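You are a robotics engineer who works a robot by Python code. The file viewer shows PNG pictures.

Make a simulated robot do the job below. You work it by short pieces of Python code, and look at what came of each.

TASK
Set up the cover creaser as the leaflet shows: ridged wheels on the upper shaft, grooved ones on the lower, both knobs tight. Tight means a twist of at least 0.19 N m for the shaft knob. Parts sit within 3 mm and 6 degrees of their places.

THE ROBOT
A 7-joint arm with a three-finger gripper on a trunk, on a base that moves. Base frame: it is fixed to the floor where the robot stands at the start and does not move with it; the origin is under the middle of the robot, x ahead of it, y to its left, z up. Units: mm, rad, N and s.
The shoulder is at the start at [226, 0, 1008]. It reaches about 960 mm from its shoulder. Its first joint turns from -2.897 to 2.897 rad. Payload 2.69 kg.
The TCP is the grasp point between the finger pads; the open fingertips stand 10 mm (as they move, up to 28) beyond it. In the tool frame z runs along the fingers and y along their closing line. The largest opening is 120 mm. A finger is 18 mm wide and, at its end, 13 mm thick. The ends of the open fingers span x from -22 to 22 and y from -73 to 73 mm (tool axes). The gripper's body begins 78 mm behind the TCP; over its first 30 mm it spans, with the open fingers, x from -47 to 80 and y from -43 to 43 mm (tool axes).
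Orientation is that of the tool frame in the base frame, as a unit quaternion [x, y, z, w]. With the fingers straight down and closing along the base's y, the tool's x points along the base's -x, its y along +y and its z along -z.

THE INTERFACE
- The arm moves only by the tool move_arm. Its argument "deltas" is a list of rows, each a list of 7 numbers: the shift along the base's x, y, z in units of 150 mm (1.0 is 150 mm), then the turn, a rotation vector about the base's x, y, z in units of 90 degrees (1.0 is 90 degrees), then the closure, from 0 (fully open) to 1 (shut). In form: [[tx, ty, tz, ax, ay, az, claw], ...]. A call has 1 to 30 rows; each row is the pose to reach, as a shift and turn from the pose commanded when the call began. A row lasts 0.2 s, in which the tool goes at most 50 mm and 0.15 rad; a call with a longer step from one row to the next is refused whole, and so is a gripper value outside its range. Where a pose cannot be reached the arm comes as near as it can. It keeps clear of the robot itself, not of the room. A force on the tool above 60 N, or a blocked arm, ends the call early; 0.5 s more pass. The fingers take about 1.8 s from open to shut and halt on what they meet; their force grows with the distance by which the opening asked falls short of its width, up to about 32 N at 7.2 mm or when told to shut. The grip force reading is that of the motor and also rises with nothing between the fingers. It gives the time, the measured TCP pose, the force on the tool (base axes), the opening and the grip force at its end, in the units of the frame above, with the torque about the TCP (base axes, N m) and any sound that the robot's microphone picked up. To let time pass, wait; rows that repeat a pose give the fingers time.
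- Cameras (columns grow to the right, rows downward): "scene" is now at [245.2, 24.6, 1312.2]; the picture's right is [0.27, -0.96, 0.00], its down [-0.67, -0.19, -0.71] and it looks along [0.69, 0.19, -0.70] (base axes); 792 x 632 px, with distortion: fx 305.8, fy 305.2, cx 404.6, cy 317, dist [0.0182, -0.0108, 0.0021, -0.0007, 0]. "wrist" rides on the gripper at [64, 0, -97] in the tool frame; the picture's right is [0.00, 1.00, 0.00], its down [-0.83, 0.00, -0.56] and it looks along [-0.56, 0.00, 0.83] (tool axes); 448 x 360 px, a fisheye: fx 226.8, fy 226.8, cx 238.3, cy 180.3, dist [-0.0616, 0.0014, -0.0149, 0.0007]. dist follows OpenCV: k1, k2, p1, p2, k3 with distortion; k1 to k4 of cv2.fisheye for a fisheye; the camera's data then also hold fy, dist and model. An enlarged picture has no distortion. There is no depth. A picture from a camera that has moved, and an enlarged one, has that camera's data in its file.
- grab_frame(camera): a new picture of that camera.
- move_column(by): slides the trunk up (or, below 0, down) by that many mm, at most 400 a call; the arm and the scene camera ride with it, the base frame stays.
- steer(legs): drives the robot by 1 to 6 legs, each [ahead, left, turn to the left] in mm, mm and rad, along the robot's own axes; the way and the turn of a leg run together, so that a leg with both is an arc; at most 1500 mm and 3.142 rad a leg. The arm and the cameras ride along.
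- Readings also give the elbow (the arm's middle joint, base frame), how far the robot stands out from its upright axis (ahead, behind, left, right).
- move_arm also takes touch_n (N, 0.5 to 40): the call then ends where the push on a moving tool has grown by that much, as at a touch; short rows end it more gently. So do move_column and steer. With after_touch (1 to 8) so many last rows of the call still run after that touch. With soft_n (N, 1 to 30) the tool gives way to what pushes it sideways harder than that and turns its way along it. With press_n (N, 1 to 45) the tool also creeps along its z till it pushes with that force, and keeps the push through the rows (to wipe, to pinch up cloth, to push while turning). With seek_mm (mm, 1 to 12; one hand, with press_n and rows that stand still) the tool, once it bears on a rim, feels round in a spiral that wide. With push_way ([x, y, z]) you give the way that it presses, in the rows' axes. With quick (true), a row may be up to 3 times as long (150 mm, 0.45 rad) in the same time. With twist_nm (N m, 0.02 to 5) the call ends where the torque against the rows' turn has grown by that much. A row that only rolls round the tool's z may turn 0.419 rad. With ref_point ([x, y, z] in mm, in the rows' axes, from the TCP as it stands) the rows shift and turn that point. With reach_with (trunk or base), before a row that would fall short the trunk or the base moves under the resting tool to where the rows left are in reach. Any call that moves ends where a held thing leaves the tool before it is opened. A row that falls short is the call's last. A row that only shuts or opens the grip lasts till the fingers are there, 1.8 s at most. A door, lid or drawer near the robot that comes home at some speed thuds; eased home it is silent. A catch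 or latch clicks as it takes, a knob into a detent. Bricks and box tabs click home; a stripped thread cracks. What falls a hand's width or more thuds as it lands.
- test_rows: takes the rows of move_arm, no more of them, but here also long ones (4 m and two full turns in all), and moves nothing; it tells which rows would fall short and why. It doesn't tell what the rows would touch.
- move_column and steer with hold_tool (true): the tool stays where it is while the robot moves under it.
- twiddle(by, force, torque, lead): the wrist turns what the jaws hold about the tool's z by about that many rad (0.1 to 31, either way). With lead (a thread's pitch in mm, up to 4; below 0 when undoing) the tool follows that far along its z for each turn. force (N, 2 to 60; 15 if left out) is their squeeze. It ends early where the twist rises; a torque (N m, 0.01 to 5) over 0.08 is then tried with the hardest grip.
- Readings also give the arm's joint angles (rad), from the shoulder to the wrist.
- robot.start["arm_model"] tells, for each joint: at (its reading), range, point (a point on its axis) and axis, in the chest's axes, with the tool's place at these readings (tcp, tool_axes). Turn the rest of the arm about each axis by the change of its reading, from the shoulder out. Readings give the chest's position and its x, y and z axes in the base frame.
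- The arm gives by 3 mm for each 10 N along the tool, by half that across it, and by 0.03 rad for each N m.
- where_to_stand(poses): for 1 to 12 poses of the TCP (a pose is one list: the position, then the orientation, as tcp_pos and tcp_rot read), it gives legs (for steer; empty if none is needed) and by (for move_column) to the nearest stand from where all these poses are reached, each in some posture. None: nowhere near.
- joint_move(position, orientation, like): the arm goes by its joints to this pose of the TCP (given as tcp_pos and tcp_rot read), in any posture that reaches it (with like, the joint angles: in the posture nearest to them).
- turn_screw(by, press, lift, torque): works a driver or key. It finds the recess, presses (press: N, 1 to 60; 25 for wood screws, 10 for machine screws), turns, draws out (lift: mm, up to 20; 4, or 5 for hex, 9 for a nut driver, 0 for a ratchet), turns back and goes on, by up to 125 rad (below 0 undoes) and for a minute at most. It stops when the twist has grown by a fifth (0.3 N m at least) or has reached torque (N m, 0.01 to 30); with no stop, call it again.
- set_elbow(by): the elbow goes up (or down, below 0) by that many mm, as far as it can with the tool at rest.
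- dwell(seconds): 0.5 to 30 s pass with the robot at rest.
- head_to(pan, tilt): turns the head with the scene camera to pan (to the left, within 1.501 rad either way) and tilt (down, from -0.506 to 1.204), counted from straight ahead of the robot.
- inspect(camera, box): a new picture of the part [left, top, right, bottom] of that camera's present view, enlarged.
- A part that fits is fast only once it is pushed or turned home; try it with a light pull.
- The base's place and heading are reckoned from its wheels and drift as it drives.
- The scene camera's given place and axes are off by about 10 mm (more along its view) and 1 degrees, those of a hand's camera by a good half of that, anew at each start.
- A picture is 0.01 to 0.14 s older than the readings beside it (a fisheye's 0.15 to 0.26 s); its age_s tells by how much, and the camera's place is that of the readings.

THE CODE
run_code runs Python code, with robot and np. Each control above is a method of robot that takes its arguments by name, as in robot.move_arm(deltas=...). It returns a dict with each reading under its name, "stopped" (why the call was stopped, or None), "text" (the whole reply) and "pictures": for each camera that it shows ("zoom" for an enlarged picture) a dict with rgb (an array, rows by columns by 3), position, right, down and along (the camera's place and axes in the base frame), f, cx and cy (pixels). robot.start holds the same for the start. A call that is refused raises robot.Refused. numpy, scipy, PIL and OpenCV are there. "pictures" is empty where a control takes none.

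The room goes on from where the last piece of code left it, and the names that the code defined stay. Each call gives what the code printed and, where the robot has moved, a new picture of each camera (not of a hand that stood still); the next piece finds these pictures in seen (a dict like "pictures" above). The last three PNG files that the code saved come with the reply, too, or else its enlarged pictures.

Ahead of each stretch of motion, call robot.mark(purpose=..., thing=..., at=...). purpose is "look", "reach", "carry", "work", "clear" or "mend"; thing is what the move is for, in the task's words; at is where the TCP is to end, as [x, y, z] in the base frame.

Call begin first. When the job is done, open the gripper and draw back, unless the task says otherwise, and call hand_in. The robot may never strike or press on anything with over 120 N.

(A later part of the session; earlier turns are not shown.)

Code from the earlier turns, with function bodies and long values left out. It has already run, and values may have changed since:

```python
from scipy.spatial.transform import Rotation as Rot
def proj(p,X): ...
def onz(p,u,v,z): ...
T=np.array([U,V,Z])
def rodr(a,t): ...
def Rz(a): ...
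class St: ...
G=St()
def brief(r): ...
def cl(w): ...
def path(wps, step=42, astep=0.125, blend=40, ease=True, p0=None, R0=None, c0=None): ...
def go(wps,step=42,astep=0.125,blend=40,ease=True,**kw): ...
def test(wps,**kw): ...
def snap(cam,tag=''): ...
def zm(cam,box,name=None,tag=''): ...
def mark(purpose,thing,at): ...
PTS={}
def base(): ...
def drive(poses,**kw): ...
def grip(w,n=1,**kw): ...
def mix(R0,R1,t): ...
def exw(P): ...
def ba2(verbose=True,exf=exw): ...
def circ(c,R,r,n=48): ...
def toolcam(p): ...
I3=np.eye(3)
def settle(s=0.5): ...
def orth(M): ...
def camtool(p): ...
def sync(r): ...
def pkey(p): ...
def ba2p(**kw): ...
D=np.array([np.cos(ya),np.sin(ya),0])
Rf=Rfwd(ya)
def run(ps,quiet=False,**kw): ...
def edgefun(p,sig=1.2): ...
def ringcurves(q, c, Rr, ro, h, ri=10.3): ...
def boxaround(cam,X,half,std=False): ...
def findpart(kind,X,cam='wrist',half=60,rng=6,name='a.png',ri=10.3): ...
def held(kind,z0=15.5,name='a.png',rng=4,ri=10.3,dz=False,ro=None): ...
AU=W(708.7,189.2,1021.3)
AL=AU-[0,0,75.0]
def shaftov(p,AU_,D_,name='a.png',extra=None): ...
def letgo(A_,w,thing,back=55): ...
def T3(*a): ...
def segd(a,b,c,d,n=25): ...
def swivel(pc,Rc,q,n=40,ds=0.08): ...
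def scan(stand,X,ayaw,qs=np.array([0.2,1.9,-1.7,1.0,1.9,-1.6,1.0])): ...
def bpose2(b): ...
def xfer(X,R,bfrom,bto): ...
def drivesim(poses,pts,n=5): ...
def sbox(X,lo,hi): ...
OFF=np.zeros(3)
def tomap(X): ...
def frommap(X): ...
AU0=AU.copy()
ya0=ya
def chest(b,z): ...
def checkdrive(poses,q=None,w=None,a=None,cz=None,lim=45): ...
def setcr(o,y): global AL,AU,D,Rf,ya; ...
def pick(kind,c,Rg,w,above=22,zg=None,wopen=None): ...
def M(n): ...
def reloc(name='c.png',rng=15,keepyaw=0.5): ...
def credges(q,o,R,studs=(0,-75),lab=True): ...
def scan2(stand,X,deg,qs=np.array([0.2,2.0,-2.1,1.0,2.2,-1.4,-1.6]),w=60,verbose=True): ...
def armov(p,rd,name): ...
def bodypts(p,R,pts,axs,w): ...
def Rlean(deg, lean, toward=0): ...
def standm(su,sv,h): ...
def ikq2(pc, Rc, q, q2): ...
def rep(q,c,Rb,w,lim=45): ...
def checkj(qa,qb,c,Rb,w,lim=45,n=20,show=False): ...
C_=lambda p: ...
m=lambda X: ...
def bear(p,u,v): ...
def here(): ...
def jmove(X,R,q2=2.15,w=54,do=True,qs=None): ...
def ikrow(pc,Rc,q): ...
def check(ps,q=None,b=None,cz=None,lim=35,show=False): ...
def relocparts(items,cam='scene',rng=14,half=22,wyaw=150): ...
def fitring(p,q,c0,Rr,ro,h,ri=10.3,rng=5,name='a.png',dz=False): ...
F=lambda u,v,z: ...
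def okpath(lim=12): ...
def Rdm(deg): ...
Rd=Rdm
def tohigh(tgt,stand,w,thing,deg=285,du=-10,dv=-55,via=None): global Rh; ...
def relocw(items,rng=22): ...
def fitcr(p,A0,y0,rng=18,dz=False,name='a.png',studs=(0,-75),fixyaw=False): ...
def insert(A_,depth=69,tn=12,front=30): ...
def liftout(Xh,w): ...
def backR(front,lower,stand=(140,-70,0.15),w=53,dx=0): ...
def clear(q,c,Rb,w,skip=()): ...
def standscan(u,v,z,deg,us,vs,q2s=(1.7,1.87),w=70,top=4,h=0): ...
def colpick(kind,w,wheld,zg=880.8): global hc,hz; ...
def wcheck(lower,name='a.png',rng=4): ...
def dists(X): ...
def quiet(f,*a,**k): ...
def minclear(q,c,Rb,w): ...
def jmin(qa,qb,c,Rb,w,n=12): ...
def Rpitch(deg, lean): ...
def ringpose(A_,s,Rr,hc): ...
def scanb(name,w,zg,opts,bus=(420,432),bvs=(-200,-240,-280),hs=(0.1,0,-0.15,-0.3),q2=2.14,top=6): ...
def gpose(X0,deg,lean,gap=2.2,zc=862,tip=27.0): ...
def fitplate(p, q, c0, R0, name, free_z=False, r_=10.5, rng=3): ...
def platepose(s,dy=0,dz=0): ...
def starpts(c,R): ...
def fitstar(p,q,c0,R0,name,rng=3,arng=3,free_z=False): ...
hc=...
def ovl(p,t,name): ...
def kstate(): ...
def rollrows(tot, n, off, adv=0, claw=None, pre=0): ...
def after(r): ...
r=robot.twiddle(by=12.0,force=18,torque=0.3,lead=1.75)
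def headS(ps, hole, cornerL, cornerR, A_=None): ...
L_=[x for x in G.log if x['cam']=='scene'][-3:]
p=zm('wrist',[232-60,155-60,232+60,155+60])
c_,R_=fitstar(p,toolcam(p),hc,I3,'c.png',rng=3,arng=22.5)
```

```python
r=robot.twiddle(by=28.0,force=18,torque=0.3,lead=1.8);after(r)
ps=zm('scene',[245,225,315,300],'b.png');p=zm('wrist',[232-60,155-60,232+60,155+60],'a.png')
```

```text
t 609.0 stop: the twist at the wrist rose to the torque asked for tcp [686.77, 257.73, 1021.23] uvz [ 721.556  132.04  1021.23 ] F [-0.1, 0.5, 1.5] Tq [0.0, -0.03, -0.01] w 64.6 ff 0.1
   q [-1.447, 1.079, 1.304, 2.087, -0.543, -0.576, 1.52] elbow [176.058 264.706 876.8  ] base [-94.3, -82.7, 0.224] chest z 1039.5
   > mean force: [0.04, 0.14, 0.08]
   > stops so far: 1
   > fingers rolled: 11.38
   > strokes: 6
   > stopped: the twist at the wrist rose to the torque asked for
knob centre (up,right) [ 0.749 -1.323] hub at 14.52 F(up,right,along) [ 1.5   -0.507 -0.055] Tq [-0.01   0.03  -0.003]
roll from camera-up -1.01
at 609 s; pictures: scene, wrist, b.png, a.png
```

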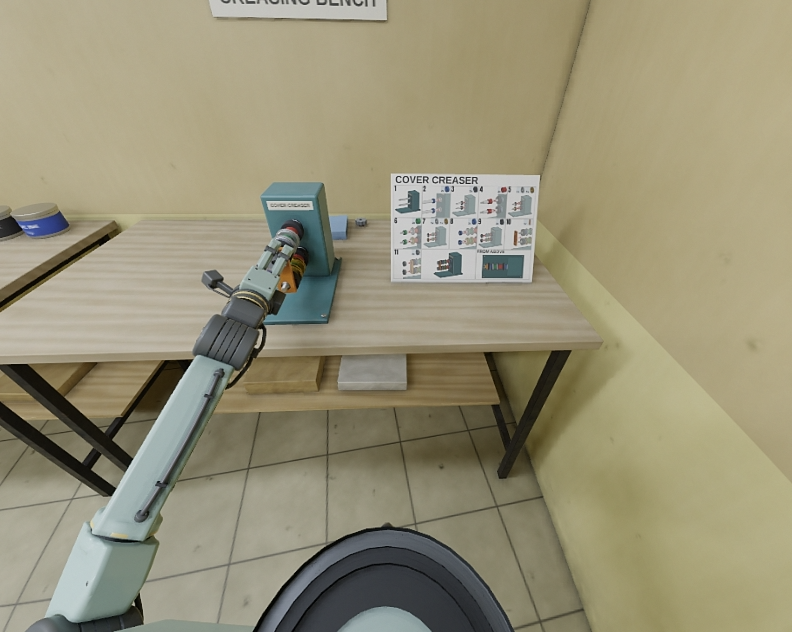

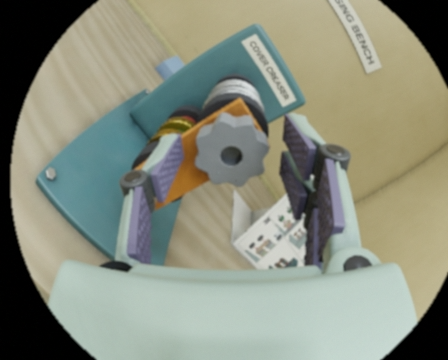

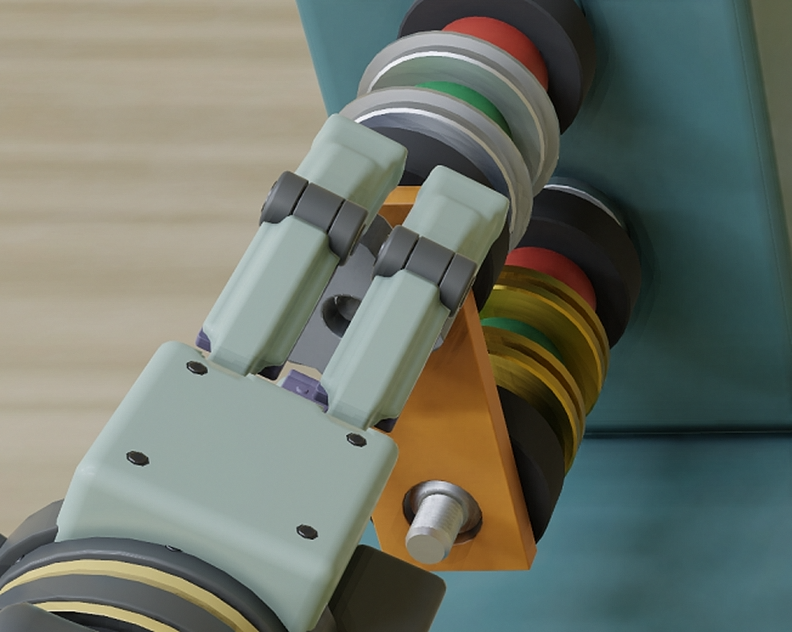

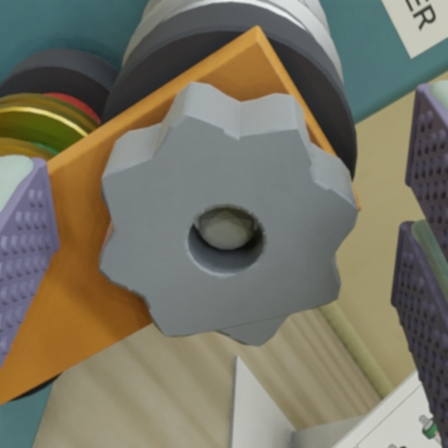

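```python
k2=M('knob2');print(m(k2))
pk=zm('scene',boxaround('scene',k2,14),'a.png')
SFREE=-6
out=[]
for fam in (1,-1):
  for su in (615,635,655):
    for sv in (-120,-80,-40,0,40,80):
      for h in (-0.25,0,0.25):
        bu,bv=su-226*np.cos(h),sv-226*np.sin(h)
        if bu>436: continue
        c,Rb=chest(standm(su,sv,h),1034);a=np.arctan2(63-sv,1300-su)-h;deg=270 if fam==1 else 90
        X=np.r_[k2[:2],884];ms=[]
        for q2 in (1.85,2.05):
            q,e=ikq2(Rb.T@(X-c),Rb.T@Rd(deg),[fam*0.5-a,1.9,-fam*1.9,1.0,fam*2.0,-1.4,-fam*1.2],q2)
            ms.append((minclear(q,c,Rb,54) if e<1 else (-99,''),np.round(q,2)))
        out.append((fam,su,sv,h,ms))
for fam in (1,-1):
    for o in sorted([o for o in out if o[0]==fam],key=lambda o:-(o[4][0][0][0]+o[4][1][0][0]))[:6]: print(o)
```

```text
[1299.291   62.454  873.875]
(1, 615, 80, -0.25, [((-13, ('forearm', 'leaflet')), array([ 0.15,  1.85, -1.92,  0.8 ,  2.01, -1.52, -1.23])), ((23, ('fingers', 'box')), array([ 0.02,  2.02, -2.47,  0.8 ,  2.53, -1.36, -1.36]))])
(1, 615, 80, 0, [((-14, ('forearm', 'leaflet')), array([ 0.4 ,  1.85, -1.92,  0.81,  2.01, -1.52, -1.22])), ((23, ('fingers', 'box')), array([ 0.27,  2.02, -2.47,  0.81,  2.53, -1.36, -1.36]))])
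(1, 615, 80, 0.25, [((-14, ('forearm', 'leaflet')), array([ 0.66,  1.85, -1.91,  0.82,  2.01, -1.52, -1.22])), ((23, ('fingers', 'box')), array([ 0.52,  2.03, -2.47,  0.82,  2.53, -1.36, -1.36]))])
(1, 635, -40, -0.25, [((-23, ('forearm', 'leaflet')), array([ 0.03,  1.85, -1.87,  0.91,  1.97, -1.52, -1.  ])), ((23, ('fingers', 'box')), array([-0.11,  2.05, -2.41,  0.91,  2.49, -1.33, -1.14]))])
(1, 635, -40, 0, [((-23, ('forearm', 'leaflet')), array([ 0.28,  1.85, -1.86,  0.91,  1.97, -1.52, -0.99])), ((23, ('fingers', 'box')), array([ 0.15,  2.05, -2.4 ,  0.91,  2.48, -1.33, -1.14]))])
(1, 635, -40, 0.25, [((-23, ('forearm', 'leaflet')), array([ 0.53,  1.85, -1.86,  0.92,  1.97, -1.52, -0.99])), ((23, ('fingers', 'box')), array([ 0.4 ,  2.05, -2.39,  0.92,  2.47, -1.33, -1.13]))])
(-1, 615, -120, -0.25, [((23, ('fingers', 'box')), array([-0.72,  1.85,  2.22,  0.51, -2.27, -1.53,  1.64])), ((23, ('fingers', 'box')), array([-0.65,  1.91,  2.57,  0.51, -2.6 , -1.47,  1.7 ]))])
(-1, 615, -120, 0, [((23, ('fingers', 'box')), array([-0.48,  1.85,  2.2 ,  0.52, -2.25, -1.53,  1.63])), ((23, ('fingers', 'box')), array([-0.41,  1.91,  2.57,  0.52, -2.6 , -1.47,  1.7 ]))])
(-1, 615, -120, 0.25, [((23, ('fingers', 'box')), array([-0.23,  1.85,  2.18,  0.54, -2.23, -1.53,  1.62])), ((23, ('fingers', 'box')), array([-0.16,  1.92,  2.57,  0.54, -2.6 , -1.46,  1.7 ]))])
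(-1, 635, -120, -0.25, [((5, ('elbow', 'housing')), array([-0.87,  1.85,  1.96,  0.75, -2.04, -1.52,  1.51])), ((23, ('fingers', 'box')), array([-0.73,  2.02,  2.57,  0.75, -2.62, -1.37,  1.66]))])
(-1, 635, -120, 0, [((4, ('elbow', 'housing')), array([-0.63,  1.85,  1.95,  0.76, -2.04, -1.52,  1.5 ])), ((23, ('fingers', 'box')), array([-0.48,  2.02,  2.57,  0.76, -2.62, -1.36,  1.65]))])
(-1, 635, -120, 0.25, [((3, ('elbow', 'housing')), array([-0.38,  1.85,  1.95,  0.77, -2.03, -1.52,  1.5 ])), ((23, ('fingers', 'box')), array([-0.23,  2.02,  2.57,  0.77, -2.62, -1.36,  1.65]))])
at 609 s; pictures: a.png
```

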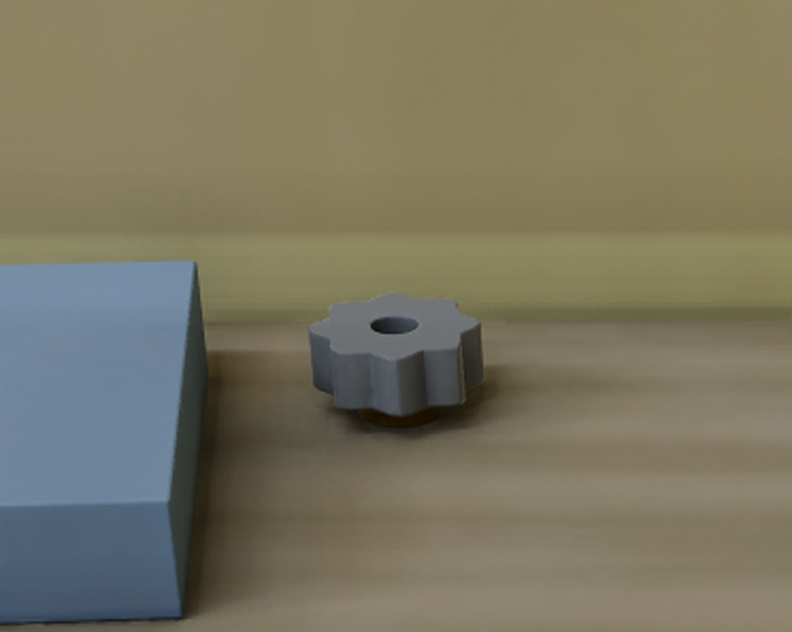

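```python
pc_=C_(pk);tips=np.array([onz(pc_,*a,874) for a in ((400,358),(461,345),(481,322),(455,300),(394,293),(331,303),(309,327),(333,350))]);kc=tips.mean(0)
d=np.array([m(t)-m(kc) for t in tips]);an=np.degrees(np.arctan2(d[:,1],d[:,0]));ph=np.degrees(np.angle(np.exp(8j*np.radians(an)).mean()))/8;print(m(kc),'phase',ph)
degk=ph-22.5+90;print(degk)
Xb=G.p-D*55;qb=check(path([(Xb,G.R,cl(54))]),lim=30)
qn,c,Rb=here()
for st in ((622,-125,0),(625,-140,0.1)):
  bP=standm(*st);cP,RbP=chest(bP,1034)
  for hu,hv,hh,ln in ((1200,30,1170,30),(1230,30,1150,25),(1180,30,1130,35)):
    Xh=F(hu,hv,hh);Rh=Rlean(85,ln,15);Xt,Rt_=xfer(Xh,Rh,bP,base())
    print(st,(hu,hv,hh,ln),'travel',np.round(m(Xt)))
    for q2 in (2.0,):
        qt,e=ikq2(Rb.T@(Xt-c),Rb.T@Rt_,[-0.9,2.0,1.1,1.4,-1.6,-1.6,1.1],q2);print('  ',np.round(qt,2),'%.1f'%e);checkj(qb,qt,c,Rb,54);checkdrive([bP],qt,54)
        X=np.r_[k2[:2],914];qp,e=ikq2(RbP.T@(X-cP),RbP.T@Rd(degk),qt,1.95);print('  ',np.round(qp,2),'%.1f'%e);checkj(qt,qp,cP,RbP,54)
```

```text
[1296.883   63.169  874.   ] phase 5.42205037363283
72.92205037363283
rows 3 err 0.0 limit room [1.25 1.09 1.21 0.33 2.26 1.42 1.47] end q [-1.62  1.07  1.35  2.24 -0.6  -0.58  1.54] elbow [ 82. 263. 872.]
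  near: {('fingers', 'shaftU'): (-2, 0), ('fingers', 'shaftL'): (11, 0)}
(622, -125, 0) (1200, 30, 1170, 30) travel [ 659.  181. 1170.]
   [-1.05  2.    1.13  1.45 -1.57 -1.69  1.19] 0.0
  joint near: {('fingers', 'shaftU'): (-7, 0.25), ('fingers', 'shaftL'): (23, 0.15), ('knuckles', 'shaftU'): (8, 0.4)}
  drive near: {('fingers', 'housing'): (28, np.float64(0.45))} base u max 396 v min -125
   [-0.44  1.95  2.47  0.54 -2.52 -1.51  1.99] 0.0
  joint near: {('elbow', 'housing'): (9, 0.45), ('upper', 'housing'): (35, 0.5), ('forearm', 'housing'): (43, 0.55), ('fingers', 'table'): (30, 0.9), ('fingers', 'box'): (16, 1.0), ('body', 'wall'): (25, 1.0), ('knuckles', 'box'): (42, 0.95), ('camera', 'wall'): (31, 1.0), ('wrist', 'wall'): (37, 1.0), ('knuckles', 'wall'): (32, 1.0), ('fingers', 'wall'): (38, 1.0)}
(622, -125, 0) (1230, 30, 1150, 25) travel [ 689.  185. 1150.]
   [-0.94  2.    1.21  1.28 -1.59 -1.7   1.26] 0.0
  joint near: {('fingers', 'shaftU'): (-3, 0.2), ('fingers', 'shaftL'): (13, 0.25), ('knuckles', 'shaftU'): (3, 0.3), ('knuckles', 'shaftL'): (28, 0.3), ('body', 'shaftU'): (24, 0.55)}
  drive near: {('fingers', 'housing'): (8, np.float64(0.4)), ('knuckles', 'housing'): (40, np.float64(0.45)), ('elbow', 'housing'): (39, np.float64(1.0))} base u max 396 v min -125
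   [-0.44  1.95  2.47  0.54 -2.52 -1.51  1.99] 0.0
  joint near: {('elbow', 'housing'): (15, 0.35), ('upper', 'housing'): (37, 0.45), ('fingers', 'box'): (16, 1.0), ('fingers', 'table'): (33, 0.9), ('body', 'wall'): (25, 1.0), ('knuckles', 'wall'): (32, 1.0), ('camera', 'wall'): (31, 1.0), ('wrist', 'wall'): (37, 1.0), ('fingers', 'wall'): (38, 1.0), ('knuckles', 'box'): (43, 1.0)}
(622, -125, 0) (1180, 30, 1130, 35) travel [ 639.  178. 1130.]
   [-1.21  2.    1.17  1.71 -1.56 -1.52  1.06] 0.0
  joint near: {('fingers', 'shaftU'): (-9, 0.5), ('fingers', 'shaftL'): (27, 0.2), ('knuckles', 'shaftU'): (18, 0.5)}
  drive near: {('fingers', 'shaftU'): (44, np.float64(0.15)), ('fingers', 'housing'): (-9, np.float64(0.5)), ('knuckles', 'housing'): (18, np.float64(0.55))} base u max 396 v min -125
   [-0.44  1.95  2.47  0.54 -2.52 -1.51  1.99] 0.0
  joint near: {('elbow', 'housing'): (0, 0.55), ('forearm', 'housing'): (34, 0.65), ('upper', 'housing'): (34, 0.6), ('fingers', 'box'): (14, 0.95), ('fingers', 'table'): (18, 0.8), ('knuckles', 'box'): (33, 0.85), ('body', 'wall'): (25, 1.0), ('knuckles', 'wall'): (32, 1.0), ('camera', 'wall'): (31, 1.0), ('wrist', 'wall'): (37, 1.0), ('fingers', 'wall'): (38, 1.0)}
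(625, -140, 0.1) (1200, 30, 1170, 30) travel [ 676.  140. 1170.]
   [-0.98  2.    1.13  1.45 -1.58 -1.68  1.21] 0.0
  joint near: {('fingers', 'shaftU'): (-14, 0.25), ('fingers', 'shaftL'): (15, 0.25), ('knuckles', 'shaftU'): (-9, 0.45), ('knuckles', 'shaftL'): (43, 0.4)}
  drive near: {('fingers', 'housing'): (33, np.float64(0.45))} base u max 400 v min -163
   [-0.35  1.95  2.52  0.53 -2.57 -1.51  2.02] 0.0
  joint near: {('elbow', 'housing'): (13, 0.4), ('upper', 'housing'): (42, 0.5), ('fingers', 'table'): (27, 0.85), ('fingers', 'box'): (16, 1.0), ('knuckles', 'box'): (41, 0.9), ('body', 'wall'): (25, 1.0), ('camera', 'wall'): (31, 1.0), ('wrist', 'wall'): (37, 1.0), ('knuckles', 'wall'): (32, 1.0), ('fingers', 'wall'): (38, 1.0), ('elbow', 'leaflet'): (42, 1.0)}
(625, -140, 0.1) (1230, 30, 1150, 25) travel [ 706.  141. 1150.]
   [-0.87  2.    1.22  1.28 -1.6  -1.69  1.28] 0.0
  joint near: {('fingers', 'shaftU'): (-12, 0.7), ('fingers', 'shaftL'): (7, 0.3), ('knuckles', 'shaftU'): (-11, 0.5), ('knuckles', 'shaftL'): (21, 0.3), ('body', 'shaftU'): (17, 0.55)}
  drive near: {('fingers', 'housing'): (14, np.float64(0.4)), ('elbow', 'housing'): (41, np.float64(1.0))} base u max 400 v min -163
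   [-0.35  1.95  2.52  0.53 -2.57 -1.51  2.02] 0.0
  joint near: {('elbow', 'housing'): (19, 0.3), ('upper', 'housing'): (43, 0.4), ('fingers', 'table'): (32, 0.9), ('fingers', 'box'): (16, 1.0), ('body', 'wall'): (25, 1.0), ('wrist', 'wall'): (37, 1.0), ('knuckles', 'wall'): (32, 1.0), ('knuckles', 'box'): (43, 0.95), ('camera', 'wall'): (31, 1.0), ('fingers', 'wall'): (38, 1.0), ('elbow', 'leaflet'): (42, 1.0)}
(625, -140, 0.1) (1180, 30, 1130, 35) travel [ 656.  139. 1130.]
   [-1.14  2.    1.18  1.7  -1.57 -1.51  1.09] 0.0
  joint near: {('fingers', 'shaftU'): (-20, 0.55), ('fingers', 'shaftL'): (19, 0.4), ('knuckles', 'shaftU'): (7, 0.55)}
  drive near: {('fingers', 'housing'): (10, np.float64(0.5)), ('knuckles', 'housing'): (29, np.float64(0.5))} base u max 400 v min -163
   [-0.35  1.95  2.52  0.53 -2.57 -1.51  2.02] 0.0
  joint near: {('elbow', 'housing'): (4, 0.5), ('forearm', 'housing'): (35, 0.6), ('upper', 'housing'): (40, 0.6), ('fingers', 'table'): (14, 0.8), ('fingers', 'box'): (14, 0.95), ('knuckles', 'box'): (30, 0.85), ('body', 'wall'): (25, 1.0), ('knuckles', 'wall'): (32, 1.0), ('camera', 'wall'): (31, 1.0), ('wrist', 'wall'): (37, 1.0), ('fingers', 'wall'): (38, 1.0), ('elbow', 'leaflet'): (42, 1.0)}
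at 609 s; pictures: none, as the robot has not moved
```

```python
degk=74.5
for st in ((625,-125,0),(628,-140,0)):
  bP=standm(*st);cP,RbP=chest(bP,1034)
  for hu,hv,hh,ln in ((1250,0,1185,28),(1270,-20,1185,28),(1270,20,1185,28),(1285,0,1180,30),(1250,-40,1185,25)):
    Xh=F(hu,hv,hh);Rh=Rlean(85,ln,10);Xt,Rt_=xfer(Xh,Rh,bP,base());o_=[]
    for q2 in (1.9,2.0,2.1):
        qt,e=ikq2(Rb.T@(Xt-c),Rb.T@Rt_,[-0.9,2.0,1.1,1.4,-1.6,-1.6,1.1],q2)
        X=np.r_[k2[:2],914];qp,e2=ikq2(RbP.T@(X-cP),RbP.T@Rd(degk),qt,1.93)
        mn=min(min((round(v),k) for k,v in clear(qt+(qp-qt)*t,cP,RbP,54).items() if k[1] in ('housing','leaflet','shaftU')) for t in np.linspace(0,1,13));o_.append((q2,round(e+e2,1),mn))
    print(st,(hu,hv,hh,ln),np.round(m(Xt)),o_)
```

```text
(625, -125, 0) (1250, 0, 1185, 28) [ 710.  158. 1185.] [(1.9, np.float64(0.0), (11, ('elbow', 'housing'))), (2.0, np.float64(0.0), (25, ('elbow', 'housing'))), (2.1, np.float64(0.0), (32, ('elbow', 'housing')))]
(625, -125, 0) (1270, -20, 1185, 28) [ 733.  141. 1185.] [(1.9, np.float64(0.0), (16, ('upper', 'housing'))), (2.0, np.float64(0.0), (36, ('elbow', 'housing'))), (2.1, np.float64(0.0), (39, ('elbow', 'housing')))]
(625, -125, 0) (1270, 20, 1185, 28) [ 727.  181. 1185.] [(1.9, np.float64(0.0), (13, ('upper', 'housing'))), (2.0, np.float64(0.0), (29, ('elbow', 'housing'))), (2.1, np.float64(0.0), (35, ('elbow', 'housing')))]
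(625, -125, 0) (1285, 0, 1180, 30) [ 744.  163. 1180.] [(1.9, np.float64(0.0), (14, ('upper', 'housing'))), (2.0, np.float64(0.0), (33, ('elbow', 'housing'))), (2.1, np.float64(0.0), (38, ('elbow', 'housing')))]
(625, -125, 0) (1250, -40, 1185, 25) [ 716.  119. 1185.] [(1.9, np.float64(0.0), (17, ('upper', 'housing'))), (2.0, np.float64(0.0), (38, ('elbow', 'housing'))), (2.1, np.float64(0.0), (40, ('elbow', 'housing')))]
(628, -140, 0) (1250, 0, 1185, 28) [ 705.  172. 1185.] [(1.9, np.float64(0.0), (16, ('elbow', 'housing'))), (2.0, np.float64(0.0), (31, ('elbow', 'housing'))), (2.1, np.float64(0.0), (39, ('elbow', 'housing')))]
(628, -140, 0) (1270, -20, 1185, 28) [ 727.  156. 1185.] [(1.9, np.float64(0.0), (23, ('upper', 'housing'))), (2.0, np.float64(0.0), (43, ('elbow', 'housing'))), (2.1, np.float64(0.0), (48, ('elbow', 'housing')))]
(628, -140, 0) (1270, 20, 1185, 28) [ 721.  195. 1185.] [(1.9, np.float64(0.0), (20, ('upper', 'housing'))), (2.0, np.float64(0.0), (36, ('elbow', 'housing'))), (2.1, np.float64(0.0), (43, ('elbow', 'housing')))]
(628, -140, 0) (1285, 0, 1180, 30) [ 739.  178. 1180.] [(1.9, np.float64(0.0), (22, ('upper', 'housing'))), (2.0, np.float64(0.0), (40, ('elbow', 'housing'))), (2.1, np.float64(0.0), (46, ('elbow', 'housing')))]
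(628, -140, 0) (1250, -40, 1185, 25) [ 710.  133. 1185.] [(1.9, np.float64(0.0), (24, ('upper', 'housing'))), (2.0, np.float64(0.0), (45, ('elbow', 'housing'))), (2.1, np.float64(0.0), (48, ('elbow', 'housing')))]
at 609 s; pictures: none, as the robot has not moved
```

```python
bP=standm(628,-140,0);cP,RbP=chest(bP,1034);Xh=F(1260,-30,1185);Rh=Rlean(85,27,10);Xt,Rt_=xfer(Xh,Rh,bP,base())
Xb=G.p-D*60;X2=Xb-D*15+[0,0,115]
wp=[(Xb,G.R,None),(X2,mix(G.R,Rt_,0.45),cl(54))]
q=check(path(wp,blend=22),lim=40,show=True);test(wp,blend=22)
mark('clear','knob',X2);r=go(wp,blend=22)
jmove(Xt,Rt_,2.08,w=54,do=False,qs=[-0.9,2.0,1.1,1.4,-1.6,-1.6,1.1])
qn,c,Rb=here();qt,e=ikq2(Rb.T@(Xt-c),Rb.T@Rt_,[-0.9,2.0,1.1,1.4,-1.6,-1.6,1.1],2.08);checkj(qn,qt,c,Rb,54,lim=70,show=True);checkdrive([bP],qt,54)
ps=zm('scene',[245,225,315,300],'b.png')
```

```text
0 [ 670.  189. 1021.] elbow [115. 266. 874.] [-1.51  1.07  1.32  2.15 -0.56 -0.58  1.52]
3 [ 624.  188. 1075.] elbow [106. 296. 958.] [-1.52  1.3   1.15  2.26 -0.83 -0.95  1.35]
6 [ 616.  188. 1136.] elbow [ 140.  303. 1067.] [-1.42  1.59  0.98  2.1  -1.18 -1.26  1.25]
rows 7 err 0.0 limit room [1.25 0.57 1.22 0.3  1.69 0.75 1.47] end q [-1.42  1.59  0.98  2.1  -1.18 -1.26  1.25] elbow [ 140.  303. 1067.]
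  near: {('fingers', 'shaftU'): (4, 0), ('fingers', 'shaftL'): (16, 0), ('knuckles', 'shaftU'): (39, 0)}
every row is in reach
t 611.5 stop: None tcp [611.67, 251.52, 1136.01] uvz [ 646.543  139.227 1136.01 ] F [-0.3, -0.4, 0.1] Tq [-0.01, -0.03, 0.02] w 54.5 ff 0.1
   q [-1.422, 1.602, 0.983, 2.101, -1.173, -1.248, 1.243] elbow [ 184.236  302.252 1069.4  ] base [-94.3, -82.7, 0.224] chest z 1039.5
   > joints allow a turn about the tool's z of: [1.745, -4.887]
   > stops so far: 1
like [-0.82  2.08  1.26  1.15 -1.63 -1.67  1.25] e0.0
  joint near: {('fingers', 'shaftU'): (39, 0.5)}
    [ 616.  187. 1137.]
    [ 652.  193. 1126.]
    [ 680.  191. 1124.]
    [ 700.  183. 1133.]
    [ 713.  167. 1154.]
    [ 719.  144. 1185.]
  joint near: {('fingers', 'shaftU'): (39, 0.5)}
  drive near: {} base u max 402 v min -140
at 611 s; pictures: scene, wrist, b.png
```

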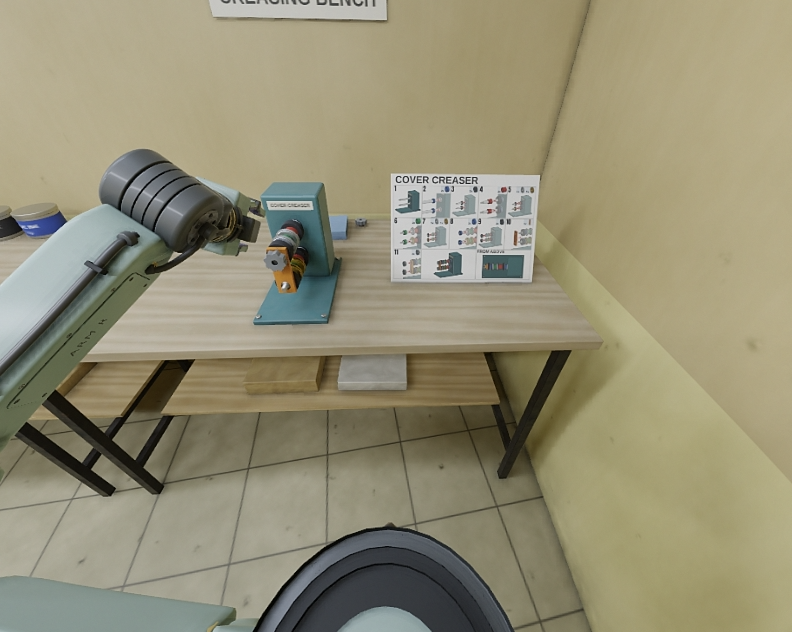

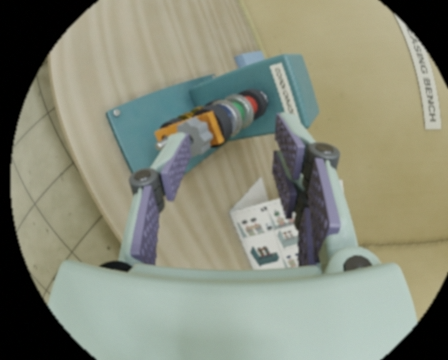

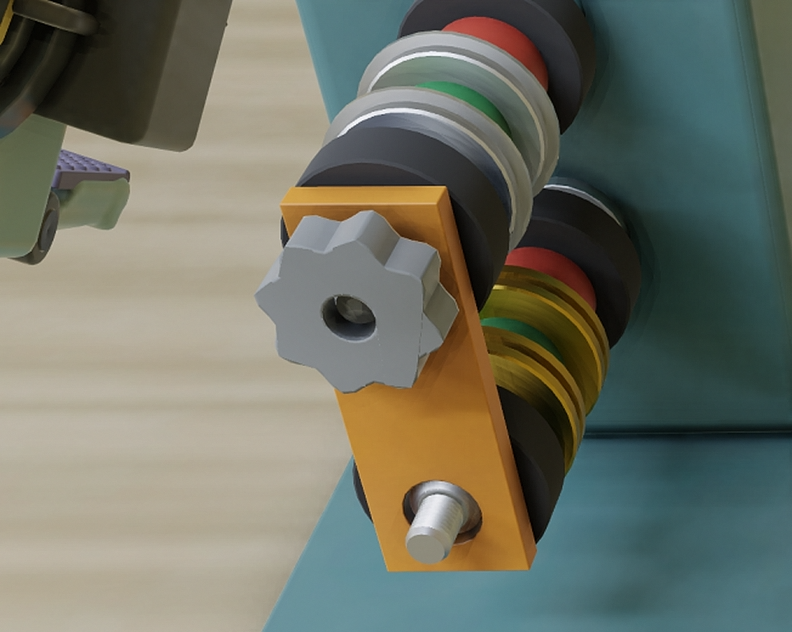

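```python
mark('reach','knob',np.r_[k2[:2],884])
jmove(Xt,Rt_,2.08,w=54,qs=[-0.9,2.0,1.1,1.4,-1.6,-1.6,1.1]);checkdrive([bP])
if G.r['joint angles'][1]>1.97:
    drive([bP]);settle();print(rep(*here(),54))
    pw=zm('wrist',boxaround('wrist',k2,60),'a.png');ps=zm('scene',boxaround('scene',k2,35),'b.png')
    print(proj(C_(snap('scene')),np.array([AU,AL])))
```

```text
like [-0.82  2.08  1.26  1.15 -1.63 -1.67  1.25] e0.0
  joint near: {('fingers', 'shaftU'): (39, 0.5)}
t 614.5 stop: None tcp [717.35, 214.14, 1190.25] uvz [ 743.934   83.724 1190.25 ] F [0.2, -1.0, 0.8] Tq [0.0, 0.0, 0.03] w 54.5 ff 0.1
   q [-0.792, 2.046, 1.197, 1.134, -1.559, -1.723, 1.255] elbow [ 348.935  161.054 1212.2  ] base [-94.4, -82.7, 0.224] chest z 1038.0
   > stops so far: 1
  now near {}
  drive near: {} base u max 402 v min -140
legs [[511.068 -87.166  -0.148]]
t 617.7 stop: None tcp [1276.72, 76.35, 1188.85] uvz [1270.063 -150.944 1188.85 ] F [0.6, 0.1, -0.8] Tq [-0.02, 0.02, 0.03] w 54.5 ff 0.0
   q [-0.791, 2.046, 1.199, 1.129, -1.559, -1.726, 1.258] elbow [ 895.441  -15.311 1216.7  ] base [430.0, -86.0, 0.068] chest z 1037.8
   > stops so far: 1
{}
[[-48.986 641.447]
 [ 12.67  661.383]]
at 618 s; pictures: scene, wrist, a.png, b.png
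```

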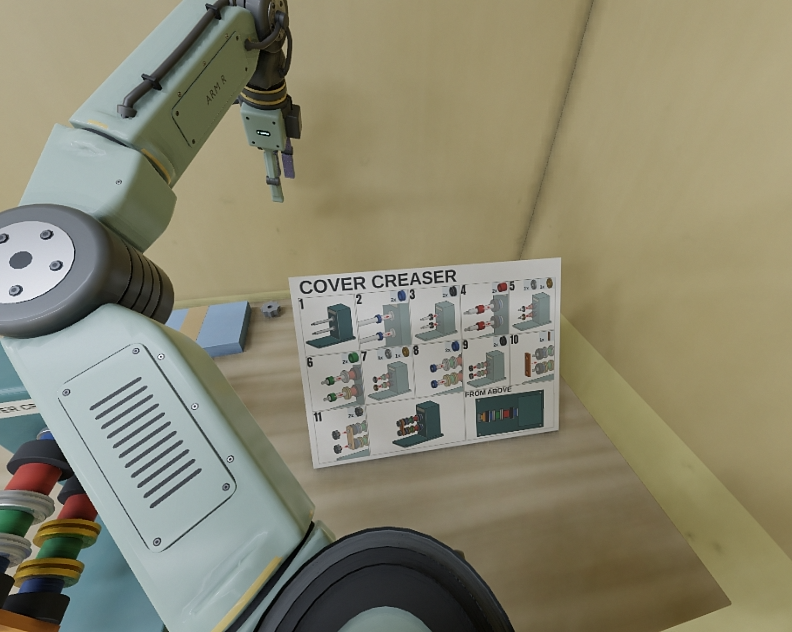

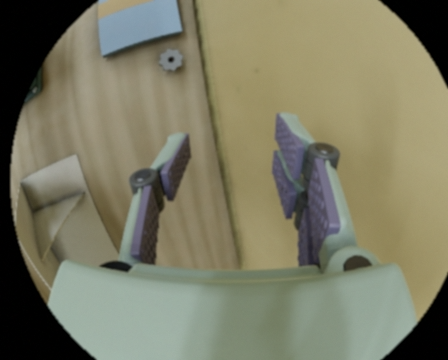

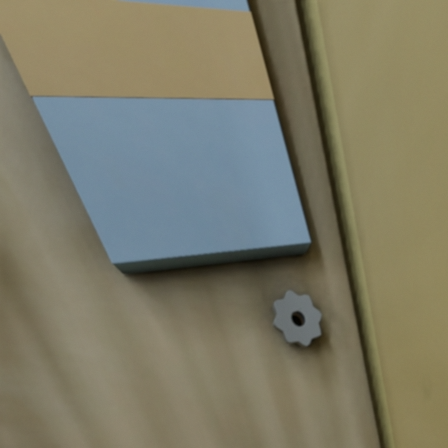

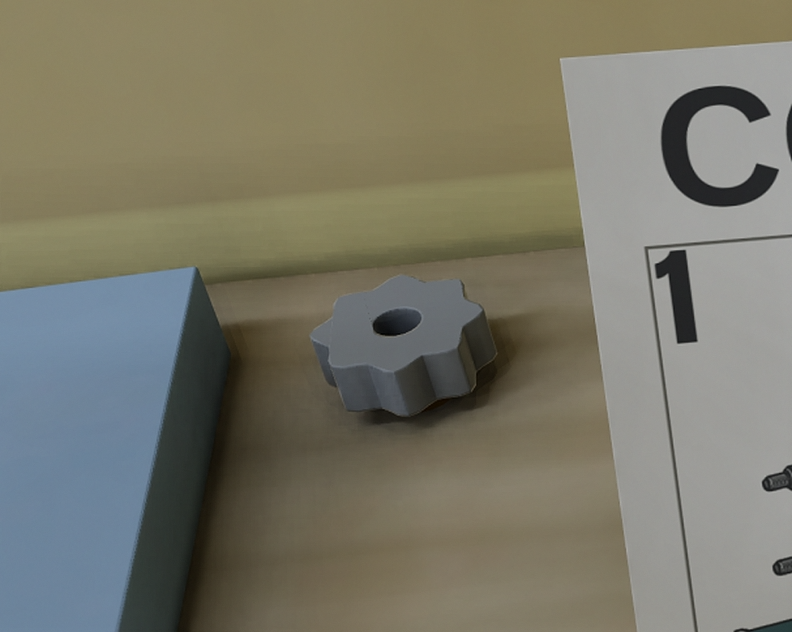

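```python
k2=np.r_[M('knob2')[:2],874];Rg=Rd(73)
pw=zm('wrist',boxaround('wrist',k2,32))
ca,Ra=fitstar(pw,C_(pw),k2,Rg,'a.png',rng=9,arng=6);cb,Rb_=fitstar(ps,C_(ps),k2,Rg,'b.png',rng=9,arng=6)
kc=(ca+cb)/2;Rg=mix(Ra,Rb_,0.5);print(m(ca),m(cb))
OFF[:2]+=(PTS['knob2']-tomap(kc)[0])[:2];setcr(frommap(AU0),ya0-OFF[2]);print(m(kc),np.degrees(np.arctan2(*(T@Rg[:,0])[1::-1])+OFF[2]))
Xp=np.r_[kc[:2],916];qn,c,Rb=here()
for q2 in (1.85,1.93):
    qp,e=ikq2(Rb.T@(Xp-c),Rb.T@Rg,qn,q2);print(np.round(qp,2),e);checkj(qn,qp,c,Rb,54,show=q2>1.9)
    check(path([(np.r_[kc[:2],884],Rg,None)],p0=Xp,R0=Rg,step=12),q=qp,lim=40)
```

```text
star shift [0.977 1.382] turn deg -0.28 dz 0
star shift [1.234 0.212] turn deg 0.15 dz 0
[1300.898   62.984  874.   ] [1299.854   63.571  874.   ]
AU [ 740.149  131.062 1021.3  ] yaw 5.06219656582887 OFF [-48.074  56.312   0.102]
[1299.291   62.454  874.   ] 73.06697568047048
[-0.61  1.85  1.9   0.65 -2.   -1.6   1.86] 1.386371607753778e-13
  joint near: {('elbow', 'housing'): (27, 0.85), ('fingers', 'wall'): (35, 0.65), ('upper', 'housing'): (30, 0.8), ('knuckles', 'wall'): (31, 0.8), ('body', 'wall'): (25, 1.0), ('forearm', 'housing'): (28, 1.0), ('camera', 'wall'): (31, 1.0), ('wrist', 'wall'): (39, 1.0), ('fingers', 'box'): (17, 1.0), ('fingers', 'table'): (38, 1.0)}
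rows 4 err 0.0 limit room [2.23 0.32 0.65 0.62 0.86 0.42 1.14] end q [-0.63  1.82  1.91  0.7  -1.99 -1.55  1.84] elbow [ 938.   40. 1114.]
  near: {('fingers', 'table'): (6, 3), ('fingers', 'wall'): (38, 3), ('fingers', 'box'): (13, 1), ('knuckles', 'wall'): (32, 3), ('body', 'wall'): (25, 0), ('camera', 'wall'): (31, 0), ('wrist', 'wall'): (38, 2), ('forearm', 'housing'): (14, 3), ('elbow', 'housing'): (21, 3), ('upper', 'housing'): (23, 3), ('knuckles', 'box'): (18, 3)}
[-0.56  1.93  2.19  0.65 -2.27 -1.53  1.91] 6.744097649957752e-14
    [1267.  -36. 1190.]
    [1283.  -25. 1116.]
    [1292.  -10. 1050.]
    [1296.   10.  994.]
    [1297.   35.  949.]
    [1299.   62.  916.]
  joint near: {('fingers', 'wall'): (38, 1.0), ('knuckles', 'wall'): (32, 1.0), ('elbow', 'housing'): (40, 0.9), ('body', 'wall'): (25, 1.0), ('camera', 'wall'): (31, 1.0), ('wrist', 'wall'): (38, 1.0), ('fingers', 'box'): (17, 1.0), ('fingers', 'table'): (38, 1.0)}
rows 4 err 0.0 limit room [2.28 0.24 0.38 0.62 0.6  0.49 1.1 ] end q [-0.59  1.9   2.17  0.7  -2.24 -1.47  1.88] elbow [ 939.   28. 1134.]
  near: {('fingers', 'table'): (6, 3), ('fingers', 'wall'): (38, 3), ('fingers', 'box'): (13, 1), ('knuckles', 'wall'): (32, 3), ('body', 'wall'): (25, 0), ('camera', 'wall'): (31, 0), ('wrist', 'wall'): (38, 0), ('elbow', 'housing'): (30, 3), ('knuckles', 'box'): (18, 3), ('forearm', 'housing'): (38, 3)}
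at 618 s; pictures: a.png, b.png
```

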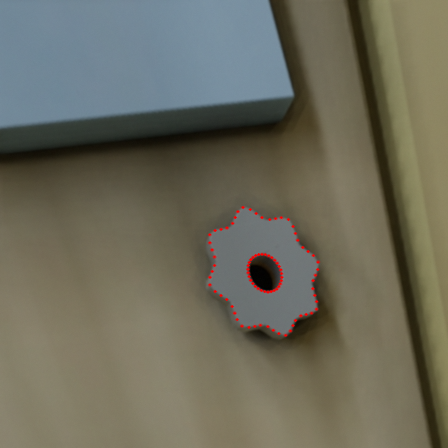

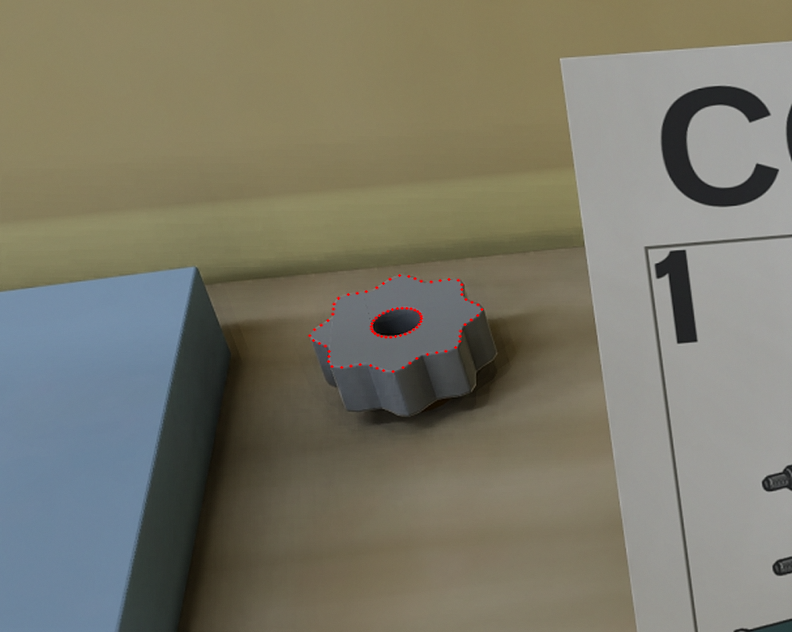

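```python
jmove(Xp,Rg,1.96,w=54);settle()
pw=zm('wrist',boxaround('wrist',kc,55));kc2,Rg2=fitstar(pw,C_(pw),kc,Rg,'a.png',rng=4);print('knob - tcp',Rg.T@(kc2-G.p),'tilt',np.degrees(Rot.from_matrix(Rg2.T@G.R).as_rotvec()))
q=check(path([(np.r_[kc2[:2],884],Rg2,None)],step=12),lim=40)
```

```text
like [-0.54  1.96  2.31  0.65 -2.39 -1.5   1.94] e0.0
  joint near: {('fingers', 'wall'): (38, 1.0), ('knuckles', 'wall'): (32, 1.0), ('body', 'wall'): (25, 1.0), ('camera', 'wall'): (31, 1.0), ('wrist', 'wall'): (38, 1.0), ('fingers', 'box'): (17, 1.0), ('fingers', 'table'): (38, 1.0)}
t 620.4 stop: None tcp [1303.88, 178.79, 918.54] uvz [1314.934  -54.933  918.54 ] F [0.2, 0.5, -0.2] Tq [0.0, -0.01, 0.0] w 54.5 ff 0.0
   q [-0.56, 1.922, 2.169, 0.625, -2.253, -1.539, 1.913] elbow [ 953.727  -62.376 1140.1  ] base [430.5, -86.1, 0.068] chest z 1038.0
   > stops so far: 1
  now near {('fingers', 'wall'): 38, ('fingers', 'box'): 19, ('knuckles', 'wall'): 32, ('body', 'wall'): 26, ('camera', 'wall'): 32, ('wrist', 'wall'): 39, ('elbow', 'housing'): 42}
star shift [-0.374  0.424] turn deg -0.27 dz 0
knob - tcp [-0.517  0.253 44.584] tilt [-0.123  0.104 -0.141]
rows 5 err 0.0 limit room [2.28 0.25 0.4  0.6  0.62 0.48 1.1 ] end q [-0.58  1.88  2.16  0.68 -2.22 -1.48  1.88] elbow [ 940.   26. 1130.]
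  near: {('fingers', 'table'): (6, 4), ('fingers', 'wall'): (38, 4), ('fingers', 'box'): (14, 4), ('knuckles', 'wall'): (31, 0), ('body', 'wall'): (25, 0), ('camera', 'wall'): (32, 4), ('wrist', 'wall'): (38, 1), ('knuckles', 'box'): (19, 4), ('elbow', 'housing'): (32, 4), ('forearm', 'housing'): (38, 4)}
at 621 s; pictures: scene, wrist, a.png
```

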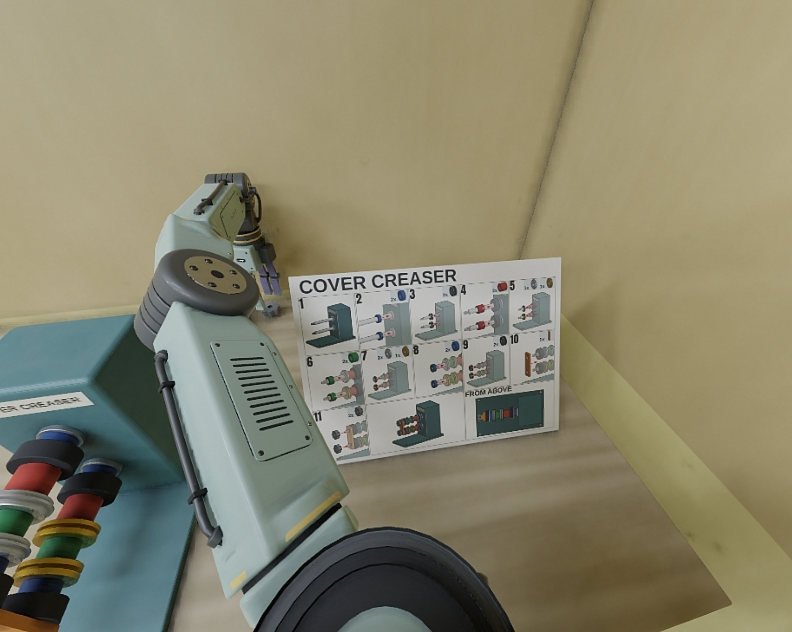

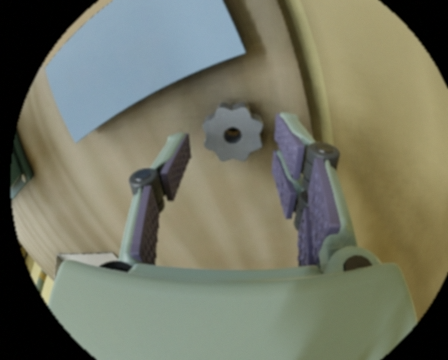

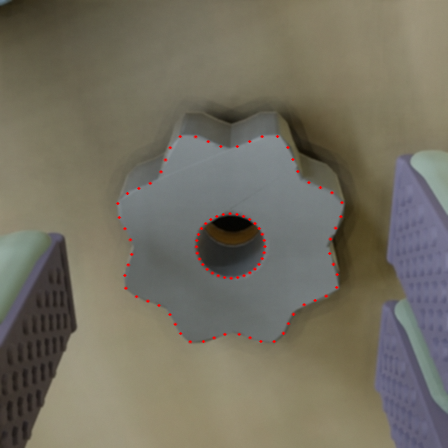

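```python
qn,c,Rb=here();rr=rep(qn,c-[0,0,G.p[2]-884],Rb,54);print(rr)
if min(v for k,v in rr.items() if k[1]!='box')>=18:
    r=robot.move_column(by=-float(G.p[2]-884),touch_n=6);sync(r);brief(r);print(rep(*here(),54))
    r=grip(30);hz=G.meas[2]-874
    p=zm('wrist',[232-60,155-60,232+60,155+60]);hc,Rk_=fitstar(p,toolcam(p),[0,0,hz],I3,'c.png',rng=4,arng=6);print(hc)
```

```text
{('fingers', 'wall'): 38, ('fingers', 'box'): 13, ('knuckles', 'wall'): 32, ('knuckles', 'box'): 18, ('body', 'wall'): 26, ('camera', 'wall'): 32, ('wrist', 'wall'): 39, ('forearm', 'housing'): 36, ('elbow', 'housing'): 38}
t 623.6 stop: None tcp [1304.8, 178.04, 884.87] uvz [1315.707  -55.834  884.87 ] F [0.1, -0.2, 0.0] Tq [-0.03, 0.01, 0.01] w 54.5 ff 0.1
   q [-0.56, 1.92, 2.168, 0.627, -2.25, -1.538, 1.911] elbow [ 955.461  -61.774 1109.3  ] base [430.5, -86.0, 0.068] chest z 1004.6
   > stops so far: 1
{('fingers', 'wall'): 37, ('fingers', 'box'): 12, ('knuckles', 'wall'): 31, ('knuckles', 'box'): 18, ('body', 'wall'): 24, ('camera', 'wall'): 31, ('wrist', 'wall'): 37, ('forearm', 'housing'): 35, ('elbow', 'housing'): 37, ('upper', 'housing'): 45}
t 624.9 stop: None tcp [1304.81, 179.19, 882.79] uvz [1315.92   -54.704  882.79 ] F [-0.5, -0.5, 0.2] Tq [-0.04, 0.03, 0.0] w 44.0 ff 32.0
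   q [-0.565, 1.922, 2.166, 0.635, -2.25, -1.534, 1.908] elbow [ 951.338  -61.54  1107.6  ] base [430.5, -86.1, 0.068] chest z 1004.8
   > mean force: [0.07, 0.08, 0.1]
   > joints allow a turn about the tool's z of: [1.047, -4.887]
   > stops so far: 1
star shift [0.108 0.021] turn deg 0.58 dz 0
[0.108 0.021 8.79 ]
at 625 s; pictures: scene, wrist, c.png
```

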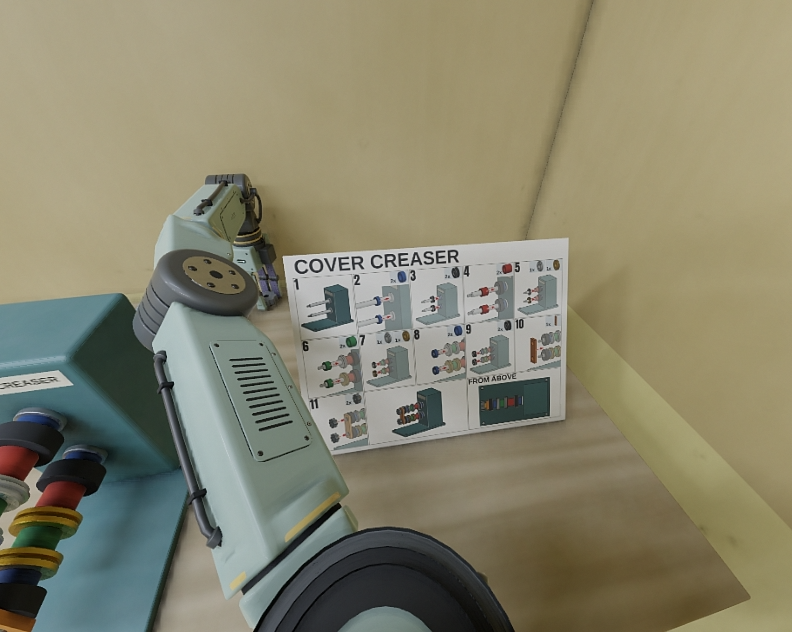

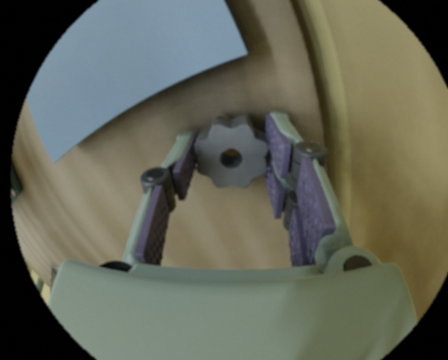

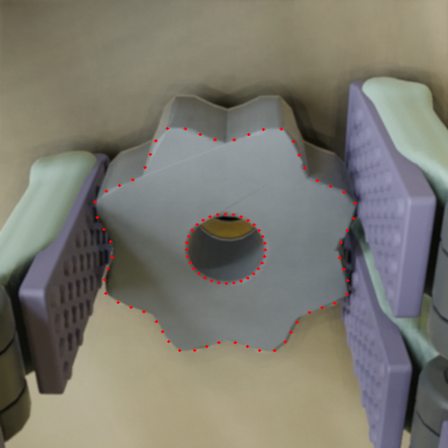

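```python
mark('carry','knob',AL-D*22)
up=G.r['trunk travel left (down, up)'][1]-2
r=robot.move_column(by=float(up));sync(r);brief(r)
Rk=Rf@Rz(-np.pi/2);Xh=F(1255,-30,1188);Rh=Rlean(85,28,10)
qn,c,Rb=here();qh,e=ikq2(Rb.T@(Xh-c),Rb.T@Rh,qn,2.05);checkj(qn,qh,c,Rb,44,show=True)
for st in ((112,-60,0.15),(85,20,0.1),(60,100,0.05)):
    bR=standm(*st);print(st);checkdrive([bR],qh,44);p0,R0=xfer(Xh,Rh,base(),bR);print('  high at',np.round(m(p0)))
    Xi=AL-D*46
    check(path([(AL-D*95+[0,0,130],mix(R0,Rk,0.55),None),(Xi-D*22,Rk,None),(Xi,Rk,None),(AL-D*13,Rk,None)],blend=40,p0=p0,R0=R0),q=qh,b=bR,lim=35)
```

```text
t 625.9 stop: None tcp [1303.07, 180.11, 913.73] uvz [1314.371  -53.49   913.73 ] F [-0.1, 0.9, -0.4] Tq [0.03, 0.01, 0.03] w 44.0 ff 31.9
   q [-0.562, 1.923, 2.173, 0.632, -2.257, -1.536, 1.911] elbow [ 951.428  -62.166 1141.4  ] base [430.5, -86.0, 0.068] chest z 1033.9
   > stops so far: 1
    [1299.   62.  913.]
    [1295.   37.  945.]
    [1291.   14.  990.]
    [1285.   -5. 1046.]
    [1274.  -19. 1113.]
    [1255.  -30. 1188.]
  joint near: {('fingers', 'table'): (35, 0.0), ('fingers', 'wall'): (43, 0.0), ('fingers', 'box'): (17, 0.0), ('knuckles', 'wall'): (37, 0.0), ('knuckles', 'box'): (43, 0.0), ('body', 'wall'): (25, 0.0), ('camera', 'wall'): (32, 0.0), ('wrist', 'wall'): (38, 0.0), ('elbow', 'housing'): (35, 0.45), ('upper', 'housing'): (44, 0.5)}
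(112, -60, 0.15)
  drive near: {} base u max 408 v min -135
  high at [ 708.  143. 1188.]
rows 12 err 0.0 limit room [1.19 0.18 1.12 0.32 1.33 0.32 1.79] end q [-1.49  0.87  1.36  2.04 -0.55 -0.49  1.19] elbow [128. 218. 806.]
  near: {('fingers', 'shaftL'): (-13, 11), ('fingers', 'shaftU'): (18, 11), ('knuckles', 'shaftU'): (23, 11), ('knuckles', 'shaftL'): (14, 11)}
(85, 20, 0.1)
  drive near: {} base u max 408 v min -135
  high at [ 690.  193. 1188.]
rows 12 err 0.0 limit room [1.3  0.18 1.05 0.25 1.34 0.32 1.84] end q [-1.39  0.92  1.43  2.1  -0.15 -0.6   0.78] elbow [142. 303. 819.]
  near: {('fingers', 'shaftL'): (-13, 11), ('fingers', 'shaftU'): (18, 11), ('knuckles', 'shaftU'): (23, 11), ('knuckles', 'shaftL'): (14, 11)}
(60, 100, 0.05)
  drive near: {} base u max 408 v min -135
  high at [ 673.  243. 1188.]
rows 12 err 0.0 limit room [1.47 0.17 0.97 0.24 1.34 0.32 1.85] end q [-1.26  1.07  1.53  2.1   0.13 -0.77  0.41] elbow [176. 393. 861.]
  near: {('fingers', 'shaftL'): (-13, 11), ('fingers', 'shaftU'): (18, 11), ('knuckles', 'shaftU'): (23, 11), ('knuckles', 'shaftL'): (14, 11)}
at 626 s; pictures: scene, wrist
```

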